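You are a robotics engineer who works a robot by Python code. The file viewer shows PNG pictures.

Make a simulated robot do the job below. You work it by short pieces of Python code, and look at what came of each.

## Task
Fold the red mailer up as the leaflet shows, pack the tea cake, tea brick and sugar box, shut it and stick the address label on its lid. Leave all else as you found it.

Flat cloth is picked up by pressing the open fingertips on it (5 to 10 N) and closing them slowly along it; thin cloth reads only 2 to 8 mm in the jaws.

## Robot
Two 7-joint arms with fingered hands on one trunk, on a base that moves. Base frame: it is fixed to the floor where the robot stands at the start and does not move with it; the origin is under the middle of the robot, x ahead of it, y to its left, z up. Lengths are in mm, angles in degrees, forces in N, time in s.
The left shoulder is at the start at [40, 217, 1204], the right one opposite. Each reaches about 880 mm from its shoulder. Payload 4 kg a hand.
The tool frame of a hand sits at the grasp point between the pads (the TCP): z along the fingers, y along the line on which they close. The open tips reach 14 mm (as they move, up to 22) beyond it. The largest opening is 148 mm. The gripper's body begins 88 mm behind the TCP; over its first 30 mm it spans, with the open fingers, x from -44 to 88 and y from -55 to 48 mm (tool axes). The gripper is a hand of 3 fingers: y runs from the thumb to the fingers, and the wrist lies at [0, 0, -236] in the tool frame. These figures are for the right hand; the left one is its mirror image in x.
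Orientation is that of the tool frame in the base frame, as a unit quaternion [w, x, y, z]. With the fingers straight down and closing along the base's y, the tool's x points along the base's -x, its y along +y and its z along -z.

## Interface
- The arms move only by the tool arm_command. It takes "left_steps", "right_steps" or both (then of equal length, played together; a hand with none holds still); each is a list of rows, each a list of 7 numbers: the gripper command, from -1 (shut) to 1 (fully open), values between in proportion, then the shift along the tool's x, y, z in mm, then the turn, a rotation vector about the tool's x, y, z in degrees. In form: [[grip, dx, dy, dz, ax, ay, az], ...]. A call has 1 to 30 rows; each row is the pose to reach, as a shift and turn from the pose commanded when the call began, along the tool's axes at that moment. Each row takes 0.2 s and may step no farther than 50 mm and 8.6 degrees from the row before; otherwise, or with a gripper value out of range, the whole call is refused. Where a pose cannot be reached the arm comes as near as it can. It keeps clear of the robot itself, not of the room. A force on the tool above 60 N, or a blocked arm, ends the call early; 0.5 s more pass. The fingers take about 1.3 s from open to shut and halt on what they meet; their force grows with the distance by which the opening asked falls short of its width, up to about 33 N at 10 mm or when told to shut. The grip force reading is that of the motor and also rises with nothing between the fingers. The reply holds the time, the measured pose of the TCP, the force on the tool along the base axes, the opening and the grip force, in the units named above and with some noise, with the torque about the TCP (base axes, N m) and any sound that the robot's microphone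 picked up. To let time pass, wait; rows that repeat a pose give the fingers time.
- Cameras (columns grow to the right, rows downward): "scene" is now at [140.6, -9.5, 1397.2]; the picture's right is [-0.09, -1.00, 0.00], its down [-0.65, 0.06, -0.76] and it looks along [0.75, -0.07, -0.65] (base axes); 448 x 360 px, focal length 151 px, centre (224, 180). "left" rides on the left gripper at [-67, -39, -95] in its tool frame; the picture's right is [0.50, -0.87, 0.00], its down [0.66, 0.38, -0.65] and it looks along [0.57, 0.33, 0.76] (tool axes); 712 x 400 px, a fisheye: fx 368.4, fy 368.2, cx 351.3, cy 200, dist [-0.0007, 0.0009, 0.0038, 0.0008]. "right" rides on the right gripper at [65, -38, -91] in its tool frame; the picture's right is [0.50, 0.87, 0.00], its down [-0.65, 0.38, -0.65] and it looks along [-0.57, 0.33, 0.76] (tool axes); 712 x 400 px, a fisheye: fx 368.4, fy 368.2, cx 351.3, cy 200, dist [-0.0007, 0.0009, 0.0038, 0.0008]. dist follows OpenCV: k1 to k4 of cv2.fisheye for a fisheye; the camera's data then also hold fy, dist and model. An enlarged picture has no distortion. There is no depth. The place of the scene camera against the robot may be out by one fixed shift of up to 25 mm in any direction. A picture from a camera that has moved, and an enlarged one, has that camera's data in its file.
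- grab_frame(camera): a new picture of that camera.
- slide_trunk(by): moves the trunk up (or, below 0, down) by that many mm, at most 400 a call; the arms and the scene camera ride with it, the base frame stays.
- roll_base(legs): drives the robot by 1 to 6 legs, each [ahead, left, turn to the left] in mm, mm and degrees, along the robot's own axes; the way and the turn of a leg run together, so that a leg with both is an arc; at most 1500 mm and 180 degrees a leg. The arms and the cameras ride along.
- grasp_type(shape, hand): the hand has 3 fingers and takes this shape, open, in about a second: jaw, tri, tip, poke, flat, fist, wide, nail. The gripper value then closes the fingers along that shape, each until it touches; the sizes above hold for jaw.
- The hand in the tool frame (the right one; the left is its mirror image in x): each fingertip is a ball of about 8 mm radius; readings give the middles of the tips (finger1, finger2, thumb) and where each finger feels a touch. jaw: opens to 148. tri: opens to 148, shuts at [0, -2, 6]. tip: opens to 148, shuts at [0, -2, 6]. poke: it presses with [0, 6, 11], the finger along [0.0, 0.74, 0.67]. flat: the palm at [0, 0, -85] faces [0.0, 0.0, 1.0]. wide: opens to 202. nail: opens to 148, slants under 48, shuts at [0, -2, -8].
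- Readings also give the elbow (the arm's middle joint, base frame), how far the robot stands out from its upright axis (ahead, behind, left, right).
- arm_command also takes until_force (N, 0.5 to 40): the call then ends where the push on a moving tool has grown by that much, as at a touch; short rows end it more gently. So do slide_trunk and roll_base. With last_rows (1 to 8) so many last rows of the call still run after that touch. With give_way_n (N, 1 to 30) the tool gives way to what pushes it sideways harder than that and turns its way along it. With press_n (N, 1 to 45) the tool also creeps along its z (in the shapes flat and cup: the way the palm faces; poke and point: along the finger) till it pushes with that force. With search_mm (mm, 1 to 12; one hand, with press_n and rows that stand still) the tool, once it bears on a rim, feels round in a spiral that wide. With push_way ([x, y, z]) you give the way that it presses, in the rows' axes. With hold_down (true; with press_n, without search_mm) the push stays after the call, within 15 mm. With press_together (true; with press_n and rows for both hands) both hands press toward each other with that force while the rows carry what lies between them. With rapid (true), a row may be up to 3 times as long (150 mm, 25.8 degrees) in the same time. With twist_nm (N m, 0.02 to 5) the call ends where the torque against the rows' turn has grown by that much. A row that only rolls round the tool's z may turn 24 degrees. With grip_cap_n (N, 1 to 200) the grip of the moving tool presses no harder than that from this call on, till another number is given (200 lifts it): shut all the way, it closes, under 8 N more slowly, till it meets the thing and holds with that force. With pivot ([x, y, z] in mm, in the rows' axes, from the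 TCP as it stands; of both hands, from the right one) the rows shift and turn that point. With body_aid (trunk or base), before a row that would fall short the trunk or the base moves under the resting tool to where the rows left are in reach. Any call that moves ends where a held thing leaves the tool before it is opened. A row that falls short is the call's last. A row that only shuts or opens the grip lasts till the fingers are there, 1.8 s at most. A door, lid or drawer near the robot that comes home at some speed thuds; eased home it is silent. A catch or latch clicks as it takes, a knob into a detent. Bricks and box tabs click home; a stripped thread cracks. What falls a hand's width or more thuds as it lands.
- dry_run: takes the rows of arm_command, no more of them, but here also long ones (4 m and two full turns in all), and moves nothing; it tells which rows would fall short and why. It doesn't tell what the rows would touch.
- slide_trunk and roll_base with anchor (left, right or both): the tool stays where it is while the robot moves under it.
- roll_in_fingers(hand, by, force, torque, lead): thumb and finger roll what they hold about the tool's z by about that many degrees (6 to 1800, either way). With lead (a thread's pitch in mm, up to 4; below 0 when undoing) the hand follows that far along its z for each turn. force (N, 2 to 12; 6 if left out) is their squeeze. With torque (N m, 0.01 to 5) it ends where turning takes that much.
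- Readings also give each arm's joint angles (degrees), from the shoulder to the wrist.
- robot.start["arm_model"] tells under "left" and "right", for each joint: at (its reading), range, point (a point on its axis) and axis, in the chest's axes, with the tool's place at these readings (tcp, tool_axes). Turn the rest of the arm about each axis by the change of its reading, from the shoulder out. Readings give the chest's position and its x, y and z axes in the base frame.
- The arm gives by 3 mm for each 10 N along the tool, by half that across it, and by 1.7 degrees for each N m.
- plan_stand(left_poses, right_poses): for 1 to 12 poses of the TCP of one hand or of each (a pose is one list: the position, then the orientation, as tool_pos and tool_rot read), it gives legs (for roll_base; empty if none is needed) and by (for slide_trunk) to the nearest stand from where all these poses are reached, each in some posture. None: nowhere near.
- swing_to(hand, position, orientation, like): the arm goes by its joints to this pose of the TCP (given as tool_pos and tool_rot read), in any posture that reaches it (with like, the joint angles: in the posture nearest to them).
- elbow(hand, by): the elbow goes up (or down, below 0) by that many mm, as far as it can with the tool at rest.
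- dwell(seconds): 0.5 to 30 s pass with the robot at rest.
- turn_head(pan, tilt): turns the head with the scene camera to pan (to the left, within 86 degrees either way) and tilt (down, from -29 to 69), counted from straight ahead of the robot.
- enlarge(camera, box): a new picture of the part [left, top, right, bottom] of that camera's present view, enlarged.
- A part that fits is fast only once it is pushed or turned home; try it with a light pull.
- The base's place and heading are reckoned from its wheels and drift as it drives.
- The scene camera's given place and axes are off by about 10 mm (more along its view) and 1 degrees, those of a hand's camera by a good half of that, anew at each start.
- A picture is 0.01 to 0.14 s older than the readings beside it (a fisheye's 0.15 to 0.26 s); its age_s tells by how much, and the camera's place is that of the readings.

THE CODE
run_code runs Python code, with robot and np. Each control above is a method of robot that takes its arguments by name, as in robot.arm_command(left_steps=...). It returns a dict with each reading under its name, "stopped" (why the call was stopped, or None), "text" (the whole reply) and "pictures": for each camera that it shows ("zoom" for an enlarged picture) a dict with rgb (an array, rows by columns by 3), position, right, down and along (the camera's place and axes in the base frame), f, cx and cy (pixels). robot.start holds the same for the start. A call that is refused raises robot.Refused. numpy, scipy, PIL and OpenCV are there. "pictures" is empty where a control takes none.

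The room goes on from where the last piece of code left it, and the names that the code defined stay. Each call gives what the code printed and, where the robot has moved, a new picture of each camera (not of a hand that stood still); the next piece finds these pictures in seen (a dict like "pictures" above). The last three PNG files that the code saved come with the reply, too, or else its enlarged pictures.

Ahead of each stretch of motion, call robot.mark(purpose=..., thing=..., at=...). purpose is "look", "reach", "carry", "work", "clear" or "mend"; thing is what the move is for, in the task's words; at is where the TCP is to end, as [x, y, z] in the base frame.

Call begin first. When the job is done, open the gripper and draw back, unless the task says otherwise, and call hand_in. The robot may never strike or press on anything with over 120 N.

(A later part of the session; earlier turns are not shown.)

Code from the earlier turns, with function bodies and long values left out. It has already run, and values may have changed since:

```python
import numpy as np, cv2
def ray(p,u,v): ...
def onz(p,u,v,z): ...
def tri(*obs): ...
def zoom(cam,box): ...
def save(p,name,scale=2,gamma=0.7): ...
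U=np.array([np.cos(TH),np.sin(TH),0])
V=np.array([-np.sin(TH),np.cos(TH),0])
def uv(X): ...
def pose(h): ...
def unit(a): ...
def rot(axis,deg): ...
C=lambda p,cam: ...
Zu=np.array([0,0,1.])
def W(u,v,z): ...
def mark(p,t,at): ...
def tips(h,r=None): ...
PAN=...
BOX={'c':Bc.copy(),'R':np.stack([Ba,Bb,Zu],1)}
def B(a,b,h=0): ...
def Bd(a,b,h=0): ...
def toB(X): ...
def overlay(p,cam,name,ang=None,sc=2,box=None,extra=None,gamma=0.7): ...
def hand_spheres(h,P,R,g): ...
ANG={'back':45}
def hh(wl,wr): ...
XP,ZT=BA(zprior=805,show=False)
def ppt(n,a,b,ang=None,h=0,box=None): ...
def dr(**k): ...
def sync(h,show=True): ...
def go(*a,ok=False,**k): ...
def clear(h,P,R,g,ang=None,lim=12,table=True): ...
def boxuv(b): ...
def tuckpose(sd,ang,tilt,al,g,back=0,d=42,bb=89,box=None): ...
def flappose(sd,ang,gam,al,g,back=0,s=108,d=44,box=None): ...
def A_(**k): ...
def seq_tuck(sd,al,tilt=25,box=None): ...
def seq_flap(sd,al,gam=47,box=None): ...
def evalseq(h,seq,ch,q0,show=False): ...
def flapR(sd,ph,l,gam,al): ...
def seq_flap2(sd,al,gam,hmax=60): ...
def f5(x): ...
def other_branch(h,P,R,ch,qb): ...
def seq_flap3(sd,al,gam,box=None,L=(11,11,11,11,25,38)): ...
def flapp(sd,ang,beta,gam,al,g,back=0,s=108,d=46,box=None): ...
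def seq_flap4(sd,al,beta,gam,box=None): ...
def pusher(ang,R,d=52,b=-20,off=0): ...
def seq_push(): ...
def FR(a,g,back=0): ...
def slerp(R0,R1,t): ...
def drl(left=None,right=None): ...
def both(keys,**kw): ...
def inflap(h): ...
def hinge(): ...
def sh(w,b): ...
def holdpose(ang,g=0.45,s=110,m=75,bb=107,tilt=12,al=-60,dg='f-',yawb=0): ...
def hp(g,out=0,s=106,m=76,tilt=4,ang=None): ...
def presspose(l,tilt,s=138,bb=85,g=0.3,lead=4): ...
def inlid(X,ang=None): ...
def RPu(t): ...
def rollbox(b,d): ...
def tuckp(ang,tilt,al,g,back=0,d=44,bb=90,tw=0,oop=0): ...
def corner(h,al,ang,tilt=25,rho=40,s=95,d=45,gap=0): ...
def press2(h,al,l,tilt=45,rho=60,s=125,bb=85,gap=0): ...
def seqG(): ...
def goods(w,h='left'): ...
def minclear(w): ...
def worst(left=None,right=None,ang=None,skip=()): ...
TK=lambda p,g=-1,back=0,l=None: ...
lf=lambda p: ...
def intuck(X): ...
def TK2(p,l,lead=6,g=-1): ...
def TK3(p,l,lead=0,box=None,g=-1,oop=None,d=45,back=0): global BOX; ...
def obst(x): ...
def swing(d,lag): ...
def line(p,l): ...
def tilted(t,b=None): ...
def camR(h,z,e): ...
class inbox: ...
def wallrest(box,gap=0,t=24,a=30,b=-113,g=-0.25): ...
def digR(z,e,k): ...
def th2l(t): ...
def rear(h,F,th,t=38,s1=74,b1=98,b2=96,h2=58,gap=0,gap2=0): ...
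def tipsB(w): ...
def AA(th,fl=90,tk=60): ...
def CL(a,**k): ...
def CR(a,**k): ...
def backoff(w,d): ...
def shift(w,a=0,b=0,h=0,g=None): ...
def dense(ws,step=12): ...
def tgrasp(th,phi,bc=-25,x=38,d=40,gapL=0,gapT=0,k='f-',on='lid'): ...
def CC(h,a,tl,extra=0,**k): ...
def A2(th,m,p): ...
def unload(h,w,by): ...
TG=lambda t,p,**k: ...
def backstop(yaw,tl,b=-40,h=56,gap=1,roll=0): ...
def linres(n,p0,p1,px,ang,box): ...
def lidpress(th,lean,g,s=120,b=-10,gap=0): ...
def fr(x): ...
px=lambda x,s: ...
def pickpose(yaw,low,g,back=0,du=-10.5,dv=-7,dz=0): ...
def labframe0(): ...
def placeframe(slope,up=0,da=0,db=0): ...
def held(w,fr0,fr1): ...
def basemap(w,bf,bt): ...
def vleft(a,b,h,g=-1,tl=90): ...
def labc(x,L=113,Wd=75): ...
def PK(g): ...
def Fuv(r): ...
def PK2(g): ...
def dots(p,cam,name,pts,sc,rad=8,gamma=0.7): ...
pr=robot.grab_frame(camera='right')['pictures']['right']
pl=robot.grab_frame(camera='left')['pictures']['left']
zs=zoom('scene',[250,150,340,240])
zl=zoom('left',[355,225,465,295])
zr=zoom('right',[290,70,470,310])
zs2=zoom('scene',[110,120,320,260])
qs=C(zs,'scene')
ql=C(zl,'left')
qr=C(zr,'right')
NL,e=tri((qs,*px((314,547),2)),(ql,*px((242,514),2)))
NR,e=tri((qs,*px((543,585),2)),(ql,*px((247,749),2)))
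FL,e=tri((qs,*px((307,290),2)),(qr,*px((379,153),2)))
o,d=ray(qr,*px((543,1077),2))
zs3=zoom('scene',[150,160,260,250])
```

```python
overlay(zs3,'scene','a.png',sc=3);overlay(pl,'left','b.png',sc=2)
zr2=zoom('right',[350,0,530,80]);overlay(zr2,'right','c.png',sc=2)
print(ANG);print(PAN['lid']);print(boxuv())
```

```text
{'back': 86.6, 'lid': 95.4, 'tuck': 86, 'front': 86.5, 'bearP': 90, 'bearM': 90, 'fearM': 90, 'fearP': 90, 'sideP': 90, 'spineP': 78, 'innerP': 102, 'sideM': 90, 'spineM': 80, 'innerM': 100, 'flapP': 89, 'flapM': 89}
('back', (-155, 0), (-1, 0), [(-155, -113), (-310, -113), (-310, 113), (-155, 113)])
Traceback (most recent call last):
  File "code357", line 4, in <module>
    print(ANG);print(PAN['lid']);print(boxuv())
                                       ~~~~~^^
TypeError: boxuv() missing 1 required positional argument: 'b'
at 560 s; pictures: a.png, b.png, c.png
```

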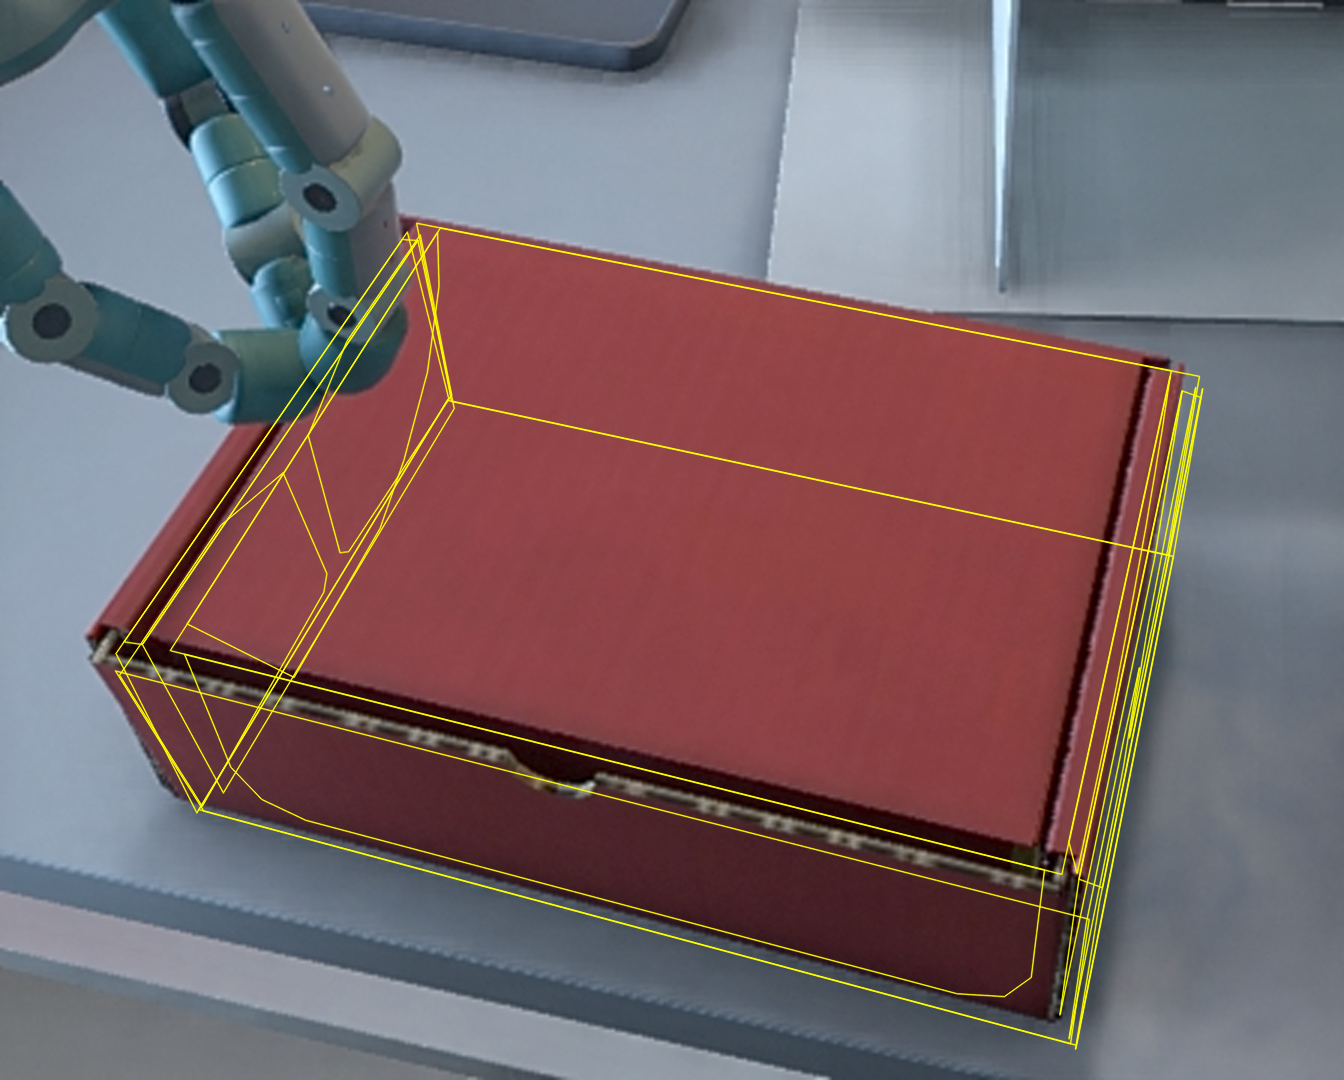

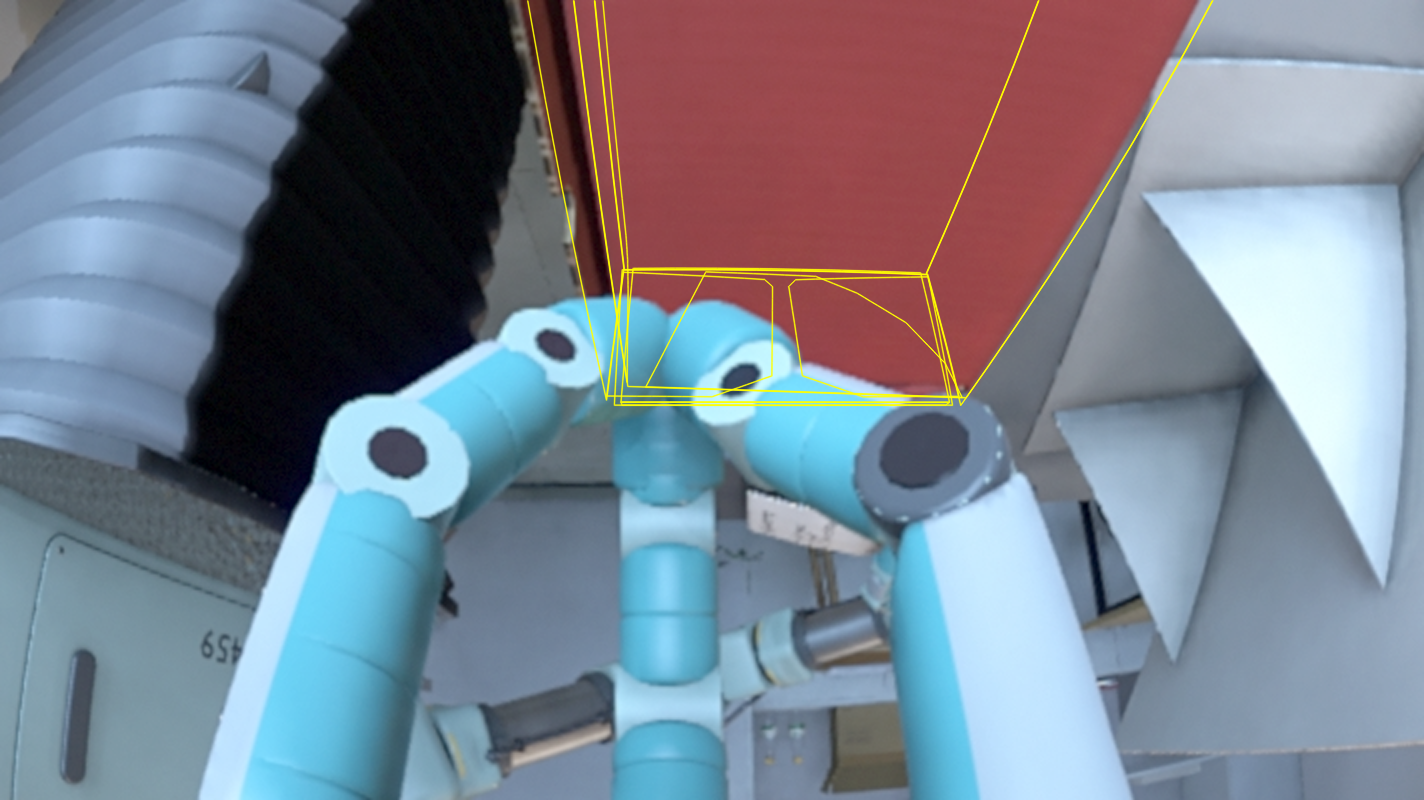

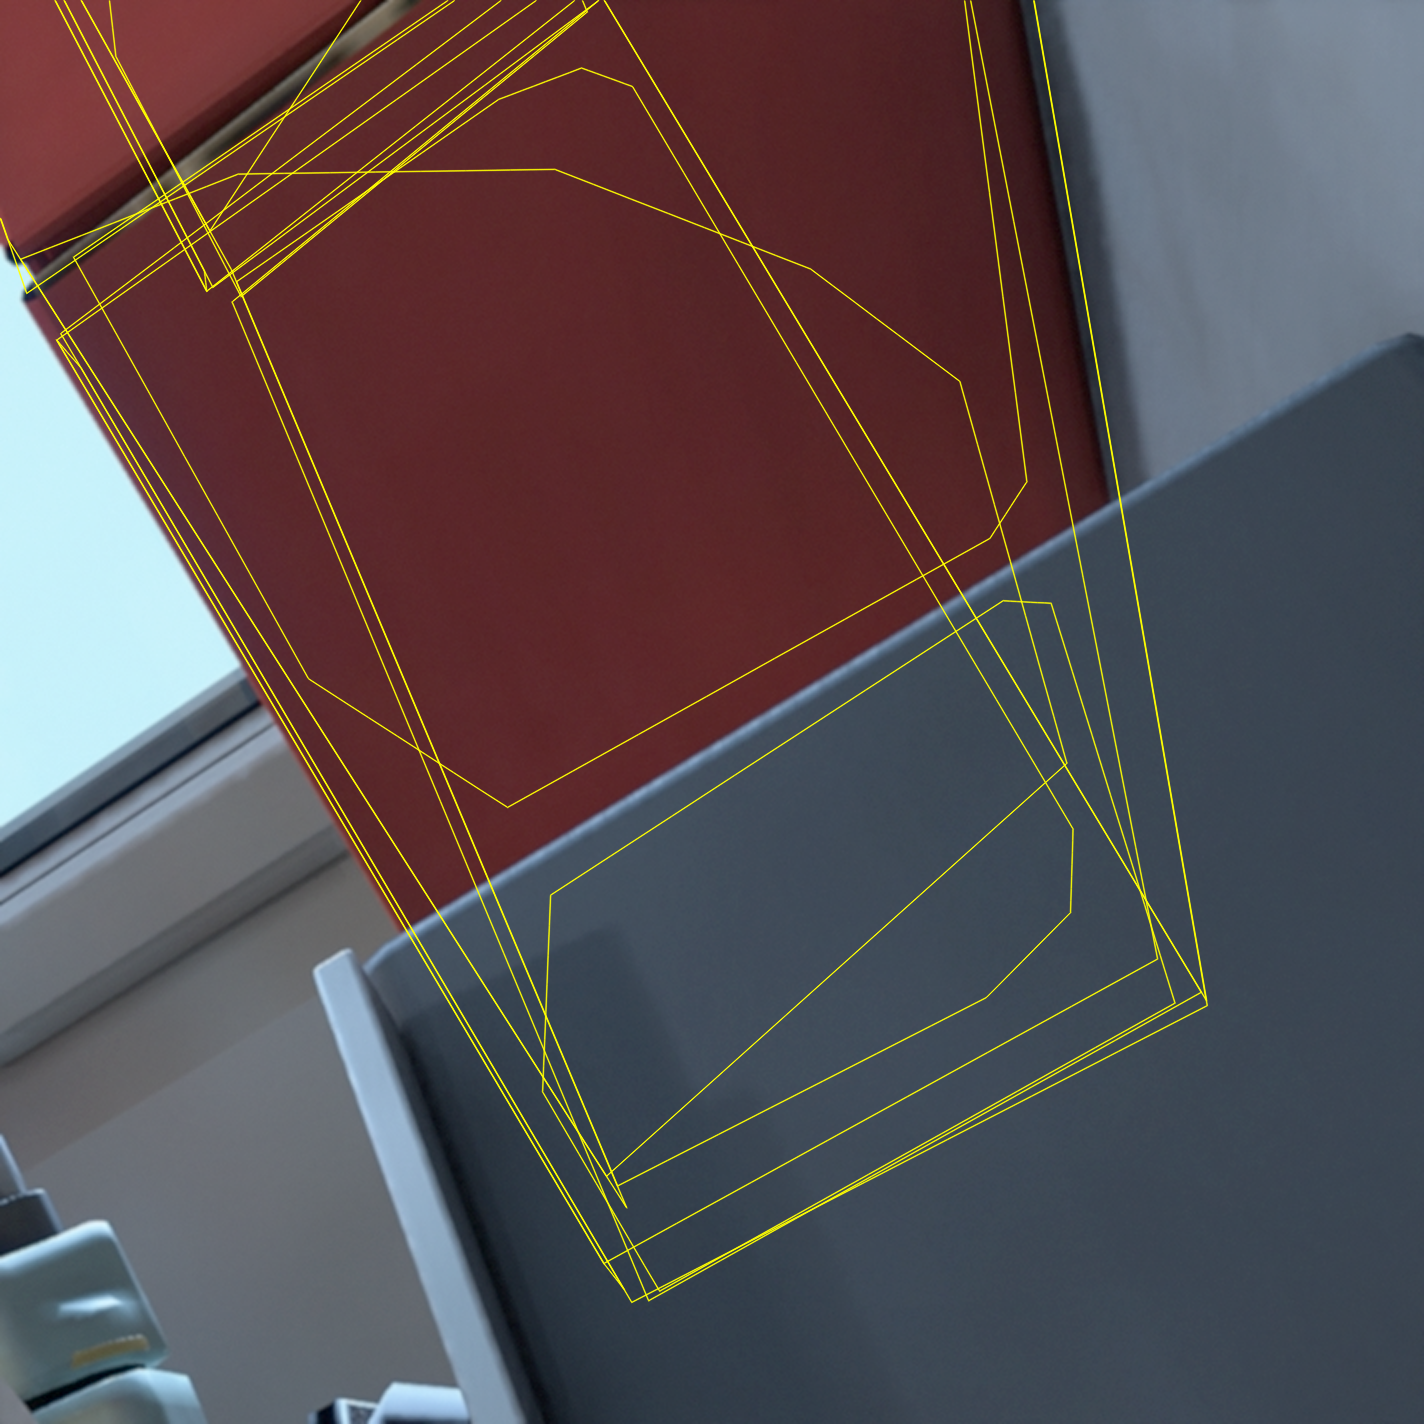

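```python
zl2=zoom('left',[440,150,520,230]);save(zl2,'a.png',1.5)
zs4=zoom('scene',[185,175,260,245]);save(zs4,'b.png',3)
q3=C(zs3,'scene')
for n,p_ in dict(RR=(1141,355),FR=(1038,846),FLc=(160,640),RL=(412,216)).items():
    for z in (878,881):print(n,z,toB(onz(q3,*px(p_,3),z)).round(1))
print([toB(ppt('lid',a,b,ANG,-1.8)).round(1) for a,b in PAN['lid'][3]])
```

```text
RR 878 [-88.2 103.   73.8]
RR 881 [-85.3 103.2  76.8]
FR 878 [ 68.2 106.1  73.8]
FR 881 [ 69.9 106.2  76.8]
FLc 878 [  71.4 -114.5   73.8]
FLc 881 [  73.  -112.6   76.8]
RL 878 [ -87.  -124.6   73.8]
RL 881 [ -84.1 -122.6   76.8]
[array([ -82. , -112.3,   78.2]), array([  72. , -112.3,   72.8]), array([ 72. , 112.3,  72.8]), array([-82. , 112.3,  78.2])]
at 560 s; pictures: a.png, b.png
```

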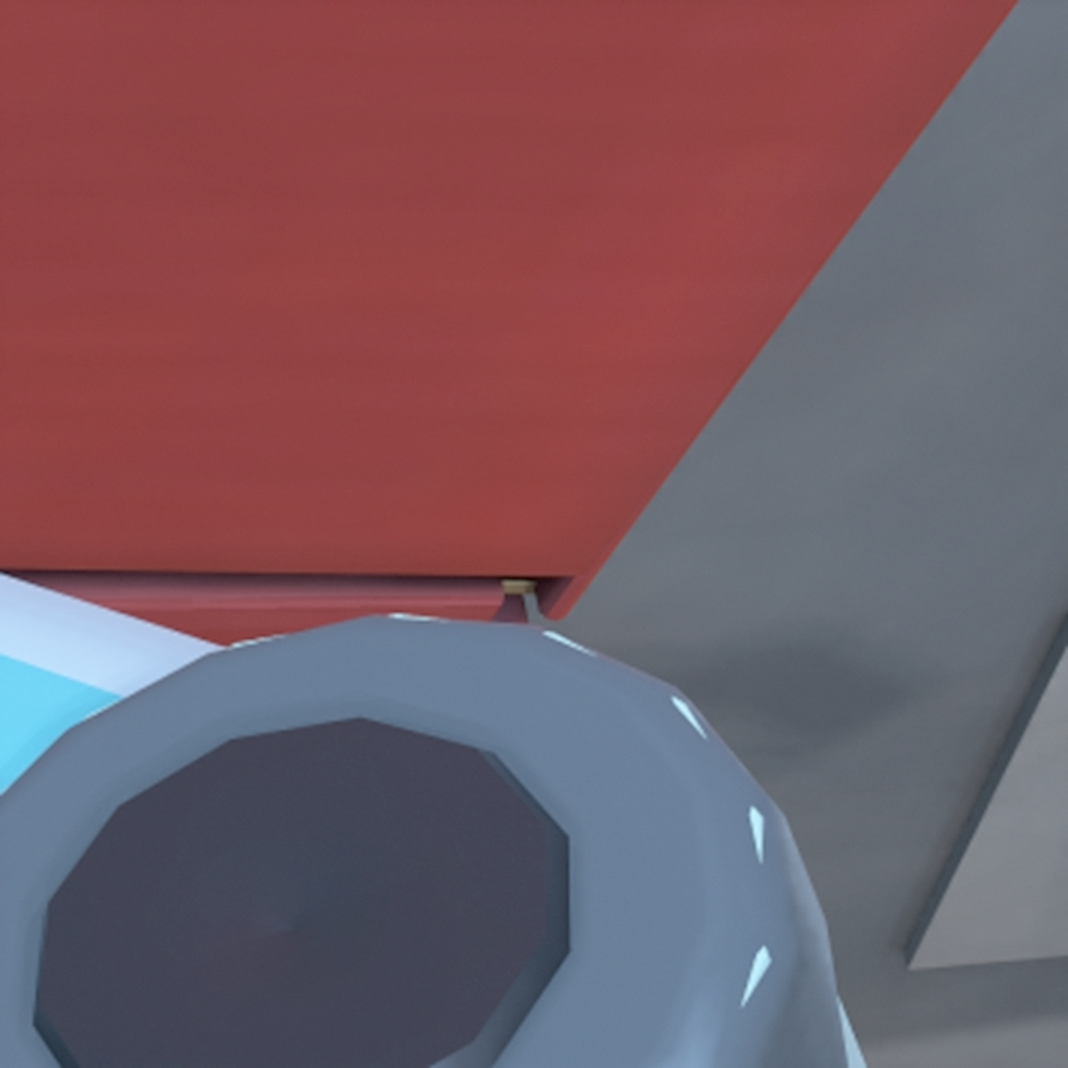

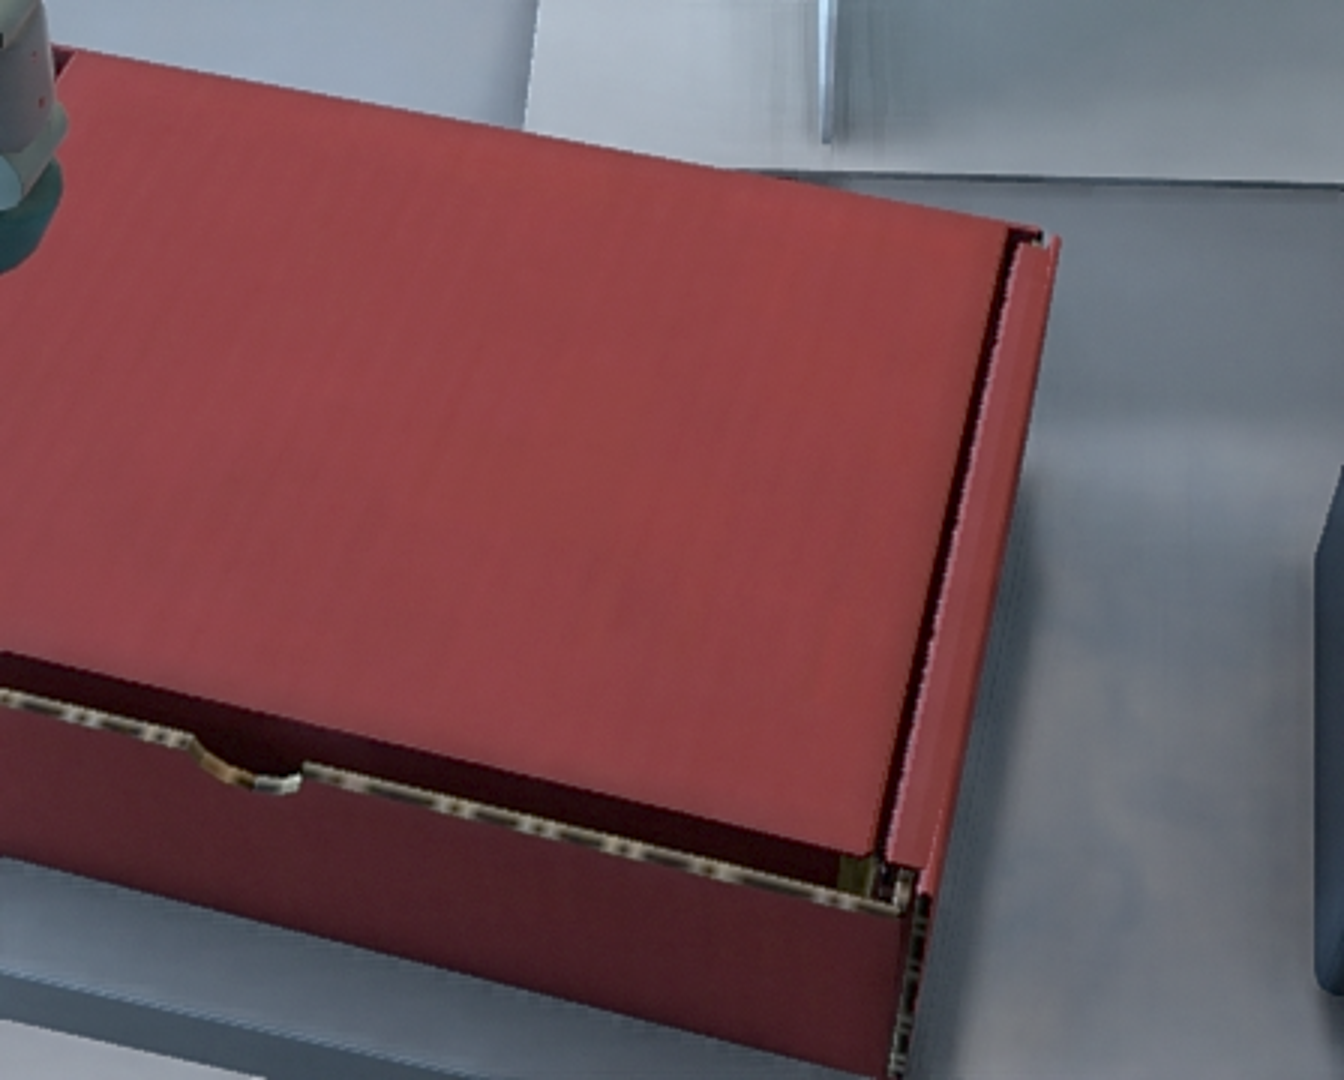

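```python
q4=C(zs4,'scene');ql2=C(zl2,'left')
X,e=tri((q4,*px((1006,226),3)),(ql2,*px((578,576),1.5)));print(toB(X),e)
qlf=C(pl,'left')
for p_ in [(565,0),(588,170),(608,292)]:print('front edge',toB(onz(qlf,*px(p_,2),ZT+73.5)).round(1))
for p_ in [(1197,0),(1090,190),(970,388)]:print('rear edge',toB(onz(qlf,*px(p_,2),ZT+78.2)).round(1))
for p_ in [(870,853),(0,650)]:print('sc front',toB(onz(q4,*px(p_,3),ZT+73.5)).round(1))
for p_ in [(1006,226),(75,52)]:print('sc rear',toB(onz(q4,*px(p_,3),ZT+78.2)).round(1))
```

```text
[-83.2 103.6  76.7] [1.4, 1.4]
front edge [ 73.3 -82.   73.5]
front edge [ 73.5 -24.4  73.5]
front edge [73.2 36.7 73.5]
rear edge [ -76.1 -102.7   78.2]
rear edge [-75.9 -30.3  78.2]
rear edge [-79.4  99.6  78.2]
sc front [ 67.6 105.5  73.5]
sc front [ 70.2 -61.   73.5]
sc rear [-83.6 103.7  78.2]
sc rear [ -81.3 -118.9   78.2]
at 560 s; pictures: none, as the robot has not moved
```

```python
sync('right');sync('left')
N0=(NL+NR)/2;F0=W(751,-117.8,909)
bb=unit(NR-NL);bb=unit(bb-Zu*(bb@Zu));aa=N0-F0;aa=unit(aa-bb*(aa@bb));FR0=(N0,np.stack([aa,bb,np.cross(aa,bb)],1));print(FR0[1].T@np.stack([U,V,Zu],1), np.degrees(np.arcsin(aa[2])))
W0=(pose('right')[0],pose('right')[1],-1)
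def pf(slope,a=52,b=12,h=74.5,yaw=0):
    s=np.radians(slope);Q=rot(Zu,yaw+1e-9);a_=Q@Bd(np.cos(s),0,-np.sin(s));b_=Q@Bd(0,1,0);return B(a,b,h),np.stack([a_,b_,np.cross(a_,b_)],1)
for sl in (18,22,26,30):
    w=held(W0,FR0,pf(sl));print(sl,toB(w[0]).round(1),'z',(BOX['R'].T@w[1][:,2]).round(2),clear('right',*w,None,25))
    lows=sorted((round(float(toB(x)[2]-r),1),n,toB(x).round().tolist()) for n,x,r in hand_spheres('right',*w))[:5];print('   ',lows)
```

```text
sync right [-0.  0.  0.]
sync left [ 0. -0.  0.]
[[-1.  -0.  -0.2]
 [ 0.  -1.   0. ]
 [-0.2 -0.   1. ]] -10.203203815422464
18 [-45.8  27.2 108.8] z [ 0.3 -0.9 -0. ] ['back+:f10=-8', 'back-:palm=-14', 'lid-:f11=-10', 'lid-:palm=-6', 'bearP+:f10=-3', 'bearP-:palm=-11', 'sideP+:f10=-1', 'sideP-:palm=-13', 'spineP+:f10=-3', 'spineP-:palm=-11', 'innerP-:f10=-6', 'innerP+:palm=-6', 'flapP+:f10=-10', 'flapP-:palm=-7', 'DISP:wrist=6', 'LABEL:wrist=-15']
    [(56.1, 'cam', [-148.0, 98.0, 76.0]), (57.6, 'wrist', [-129.0, 252.0, 113.0]), (58.2, 'wrist', [-142.0, 290.0, 113.0]), (59.6, 'palm', [-85.0, 128.0, 81.0]), (61.5, 'f11', [-62.0, 63.0, 72.0])]
22 [-43.1  27.2 115.5] z [ 0.3 -0.9 -0. ] ['back+:f10=-5', 'back+:palm=-7', 'lid-:f11=-9', 'lid-:palm=-3', 'bearP+:f10=1', 'bearP-:palm=-3', 'sideP+:f10=1', 'sideP-:palm=-6', 'spineP-:f10=-4', 'spineP-:palm=-6', 'innerP-:f10=-4', 'innerP+:palm=-2', 'flapP+:f10=-6', 'flapP-:palm=-2', 'DISP:wrist=12', 'LABEL:wrist=-5']
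    [(69.1, 'palm', [-84.0, 128.0, 90.0]), (69.5, 'f11', [-62.0, 63.0, 79.0]), (69.9, 'f10', [-65.0, 73.0, 80.0]), (70.0, 'cam', [-147.0, 98.0, 90.0]), (70.1, 'wrist', [-125.0, 252.0, 125.0])]
26 [-40.   27.2 122.1] z [ 0.3 -0.9 -0.1] ['back+:f10=3', 'back+:palm=2', 'lid-:f11=-1', 'lid-:palm=4', 'bearP+:f10=9', 'bearP-:palm=6', 'sideP+:f10=7', 'sideP-:palm=2', 'spineP-:f10=2', 'spineP-:palm=2', 'innerP-:f10=3', 'innerP+:palm=4', 'flapP+:f10=3', 'flapP-:palm=5', 'DISP:wrist=19', 'LABEL:wrist=6']
    [(77.4, 'f11', [-61.0, 63.0, 87.0]), (78.1, 'f10', [-65.0, 73.0, 88.0]), (78.6, 'palm', [-83.0, 128.0, 100.0]), (78.7, 'f10', [-68.0, 83.0, 89.0]), (79.4, 'f10', [-72.0, 93.0, 89.0])]
30 [-36.5  27.2 128.4] z [ 0.3 -0.9 -0.1] ['back+:f10=13', 'back+:palm=11', 'lid-:f11=7', 'lid-:palm=12', 'bearP+:f10=18', 'bearP-:palm=15', 'sideP+:f10=15', 'sideP-:palm=11', 'spineP-:f10=11', 'spineP-:palm=10', 'innerP-:f10=12', 'innerP+:palm=12', 'flapP+:f10=12', 'flapP-:palm=13', 'LABEL:wrist=17']
    [(85.3, 'f11', [-60.0, 63.0, 95.0]), (86.2, 'f10', [-64.0, 73.0, 96.0]), (87.1, 'f10', [-67.0, 83.0, 97.0]), (87.9, 'palm', [-81.0, 128.0, 109.0]), (88.0, 'f10', [-71.0, 93.0, 98.0])]
at 560 s; pictures: scene
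```

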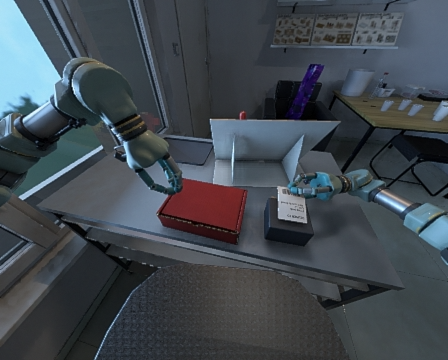

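```python
nb=toB(N0);print(nb)
yaw0=np.degrees(np.arctan2(np.cross(Bd(0,1,0),bb)[2],Bd(0,1,0)@bb));print(yaw0)
wps=[held(W0,FR0,pf(13,nb[0]+4,nb[1]-8,103,yaw0)),held(W0,FR0,pf(20,42,170,104,yaw0*.6)),held(W0,FR0,pf(27,50,70,97,yaw0*.2)),held(W0,FR0,pf(30,52,12,83))]
for w in wps:print(uv(w[0]).round(1),toB(w[0]).round(),clear('right',*w,None,20))
worst(right=wps,skip=('LABEL',))
print(dr(right=wps,vmax=28))
```

```text
[  6.5 252.   85.7]
4.4979471250504375
[ 742.5 -124.   932.9] [-91. 251. 129.] ['DISP:f11=18', 'LABEL:f11=2']
[710.  -51.8 945.9] [-55. 181. 142.] ['DISP:f11=19', 'LABEL:palm=16']
[700.6  45.5 950.4] [-41.  84. 146.] []
[698.1 102.3 941.1] [-36.  27. 137.] ['back+:palm=19', 'lid-:f11=15', 'sideP-:palm=20', 'spineP-:f10=19', 'spineP-:palm=19']
15 steps; nearest: [(14.0, 3, 'DISP:f11=14'), (15.0, 14, 'lid-:f11=15'), (19.0, 14, 'spineP-:f10=19'), (19.0, 14, 'back+:palm=19'), (20.0, 14, 'sideP-:palm=20')]
every row is in reach
at 560 s; pictures: scene
```

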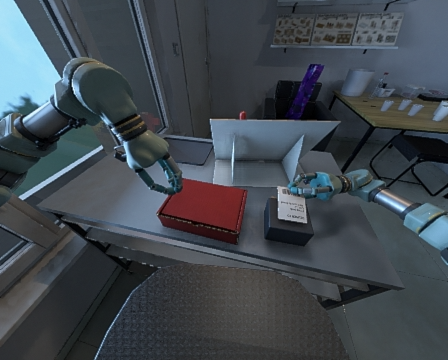

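```python
wps=[held(W0,FR0,pf(14,nb[0]+4,nb[1]-8,109,yaw0)),held(W0,FR0,pf(21,42,170,108,yaw0*.6)),held(W0,FR0,pf(27,50,70,98,yaw0*.2)),held(W0,FR0,pf(30,52,12,83))]
worst(right=wps,skip=('LABEL',))
mark('carry','address label',wps[-1][0])
r=go(right=wps,vmax=28,hold=2,ok=True)
zs=zoom('scene',[165,160,265,240]);save(zs,'a.png',3)
pl=robot.grab_frame(camera='left')['pictures']['left'];save(pl,'b.png',2)
```

```text
14 steps; nearest: [(15.0, 13, 'lid-:f11=15'), (16.0, 0, 'DISP:f11=16'), (19.0, 13, 'spineP-:f10=19'), (19.0, 13, 'back+:palm=19'), (20.0, 13, 'innerP-:f10=20')]
right pos [702.  -60.6 942.8] uv [696.8 105.  942.8] F [ 0.7 -0.5 -0.9] w 0.0 gf 13.4 elb [ 624. -362.  958.] q [ 65.  35. -73.  97. -45.  49. -47.]
t 563.7 stopped None ['left_mean force: [0.0, 0.1, 0.02]', 'right_mean force: [0.03, 0.03, 0.08]', 'right_touch: [[3.0, 2.0, 4.5], -, -]', "right joints allow a turn about the tool's z of: [290.0, -140.0]", 'stops so far: 1, the hardest at 86 N']
at 564 s; pictures: scene, right, a.png, b.png
```

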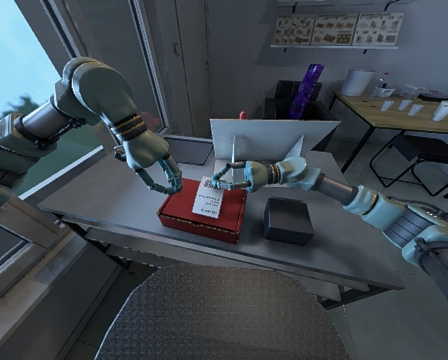

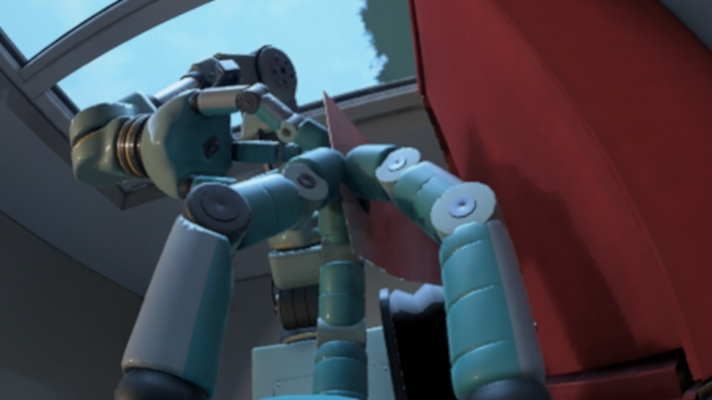

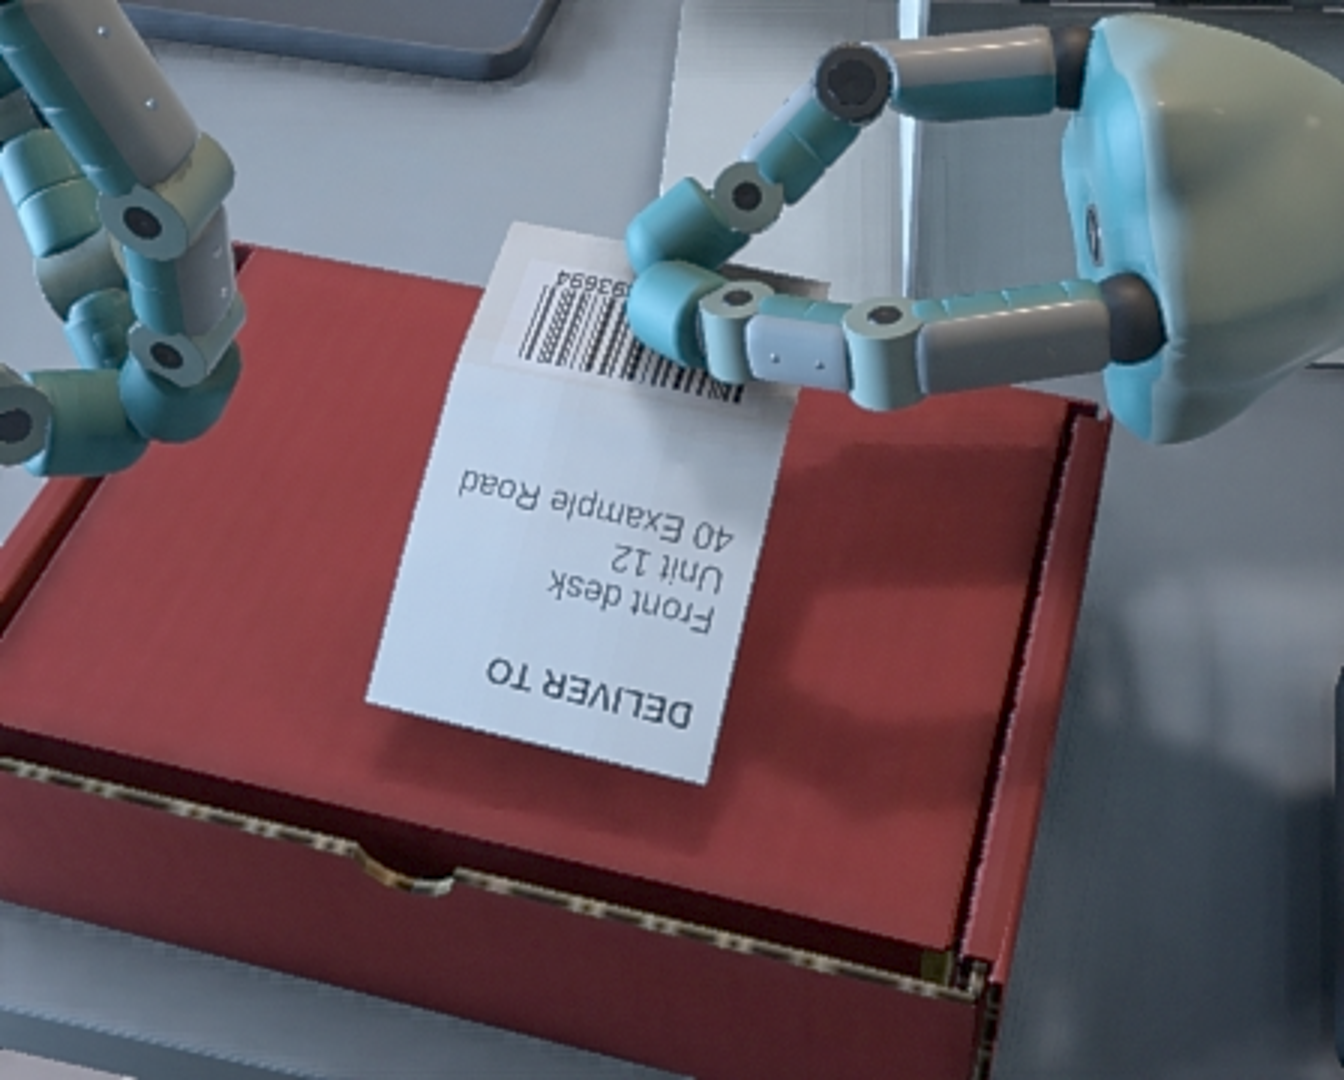

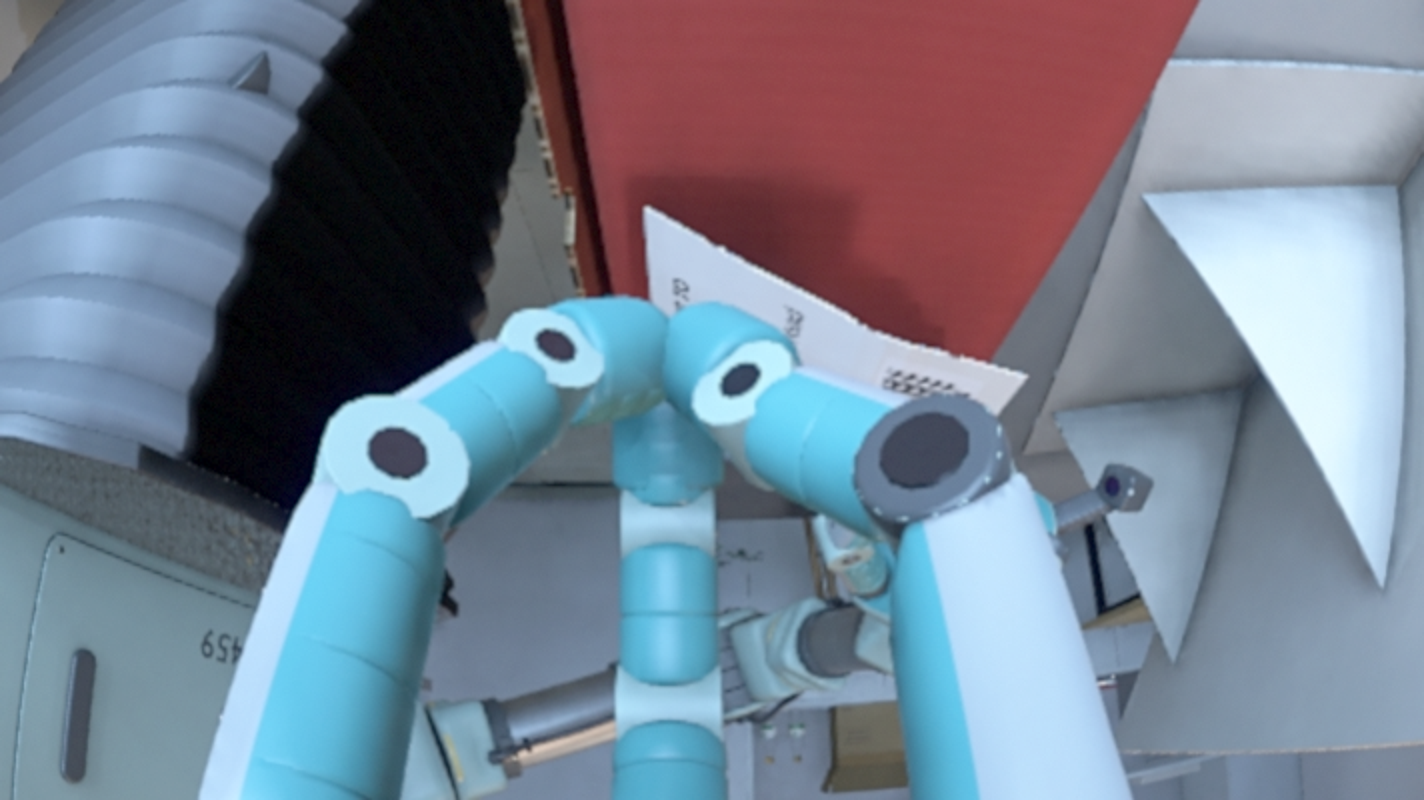

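```python
qs=C(zs,'scene');ql=C(pl,'left')
A1,e=tri((qs,*px((366,702),3)),(ql,*px((644,206),2)));print('NL',toB(A1).round(1),e)
A2,e=tri((qs,*px((513,222),3)),(ql,*px((1028,375),2)));print('FL',toB(A2).round(1),e)
A3,e=tri((qs,*px((456,360),3)),(ql,*px((868,328),2)));print('knee',toB(A3).round(1),e)
print(np.linalg.norm(A1-A3),np.linalg.norm(A2-A3))
X=onz(qs,*px((707,784),3),A1[2]);print('NR',toB(X).round(1),np.linalg.norm(X-A1))
for p_,h in [((948,947),73.5),((0,727),73.5),((1068,400),78.2),((254,245),78.2)]:print(toB(onz(qs,*px(p_,3),ZT+h)).round(1))
print(toB(pose('right')[0]),[toB(t).round(1) for t in tips('right')])
```

```text
NL [ 54.4 -26.5  86.7] [2.2, 2.2]
FL [-44.5 -24.9 138.1] [2.8, 2.8]
knee [ -4.8 -25.8 127.8] [5.8, 5.8]
72.02213409436719 41.062721904842896
NR [52.2 50.4 86.7] 76.92446042617554
[ 67.6 105.4  73.5]
[  71.2 -106.3   73.5]
[-84.  104.   78.2]
[ -82.6 -119.8   78.2]
[-35.   24.6 138.6] [array([-35.2,  19.7, 129.7]), array([-27.2,  21.1, 137.9]), array([-35.7,  17. , 141.4])]
at 564 s; pictures: none, as the robot has not moved
```

```python
wr1=held(W0,FR0,pf(30,52,12.5,76,-0.8))
wl=[vleft(52,-20,135,tl=78),vleft(58,12,106,tl=88)]
print(hh(vleft(58,12,88,tl=88),held(W0,FR0,pf(30,52,12.5,72.5,-0.8))))
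worst(left=wl,right=[wr1],skip=('LABEL',));print(dr(left=wl,right=[wr1],vmax=30))
print(tipsB(vleft(58,12,88,tl=88)))
print(toB(onz(ql,*px((644,206),2),ZT+85)),toB(ql['position']))
```

```text
(46, 'th1', 'f22')
6 steps; nearest: [(8.0, 0, 'lid-:f11=8'), (12.0, 0, 'spineP-:f10=12'), (13.0, 0, 'back+:palm=13'), (13.0, 0, 'sideP-:palm=13'), (13.0, 0, 'innerP-:f10=13')]
every row is in reach
{'th': [54.0, 10.0, 82.0], 'f+': [58.0, 17.0, 82.0], 'f-': [62.0, 10.0, 82.0]}
[ 56.3 -26.3  85. ] [  44.3 -177.9  219.7]
at 564 s; pictures: scene
```

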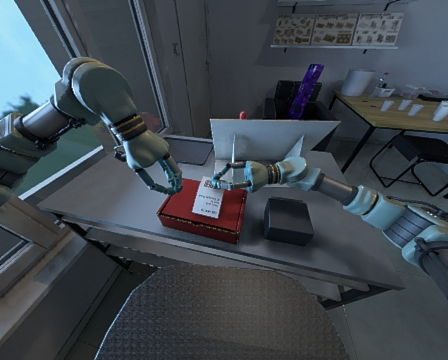

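```python
wl=[vleft(52,-20,135,tl=78),vleft(56,12,106,tl=88)]
wr0=held(W0,FR0,pf(30,52,12.3,79.5,-0.4))
mark('reach','address label',wl[-1][0])
r=go(left=wl,right=[wr0,wr1],vmax=30,hold=2,ok=True)
zs=zoom('scene',[165,160,265,240]);save(zs,'a.png',3)
pl=robot.grab_frame(camera='left')['pictures']['left'];save(pl,'b.png',2)
pr=robot.grab_frame(camera='right')['pictures']['right'];save(pr,'c.png',2)
print(toB(pose('right')[0]),toB(pose('left')[0]))
```

```text
left pos [618.4 -22.9 910.2] uv [606.7 122.1 910.2] F [-0.4  0.4  0.5] w 0.0 gf 20.4 elb [ 565.  400. 1089.] q [  90.   27.  -76.  123. -126.  124.   73.]
right pos [701.2 -63.8 935.3] uv [696.7 101.7 935.3] F [ 0.4 -0.7  0. ] w 0.0 gf 14.6 elb [ 620. -367.  952.] q [ 64.  36. -73.  98. -45.  48. -47.]
t 565.2 stopped None ['left_mean force: [0.01, -0.18, -0.31]', 'right_mean force: [-0.32, -0.06, 0.24]', 'right_touch: [[3.6, 2.3, 5.4], -, -]', "left joints allow a turn about the tool's z of: [250.0, -130.0]", "right joints allow a turn about the tool's z of: [290.0, -140.0]", 'stops so far: 1, the hardest at 86 N']
[-35.1  27.9 131.1] [ 55.7  11.4 106. ]
at 565 s; pictures: scene, right, left, a.png, b.png, c.png
```

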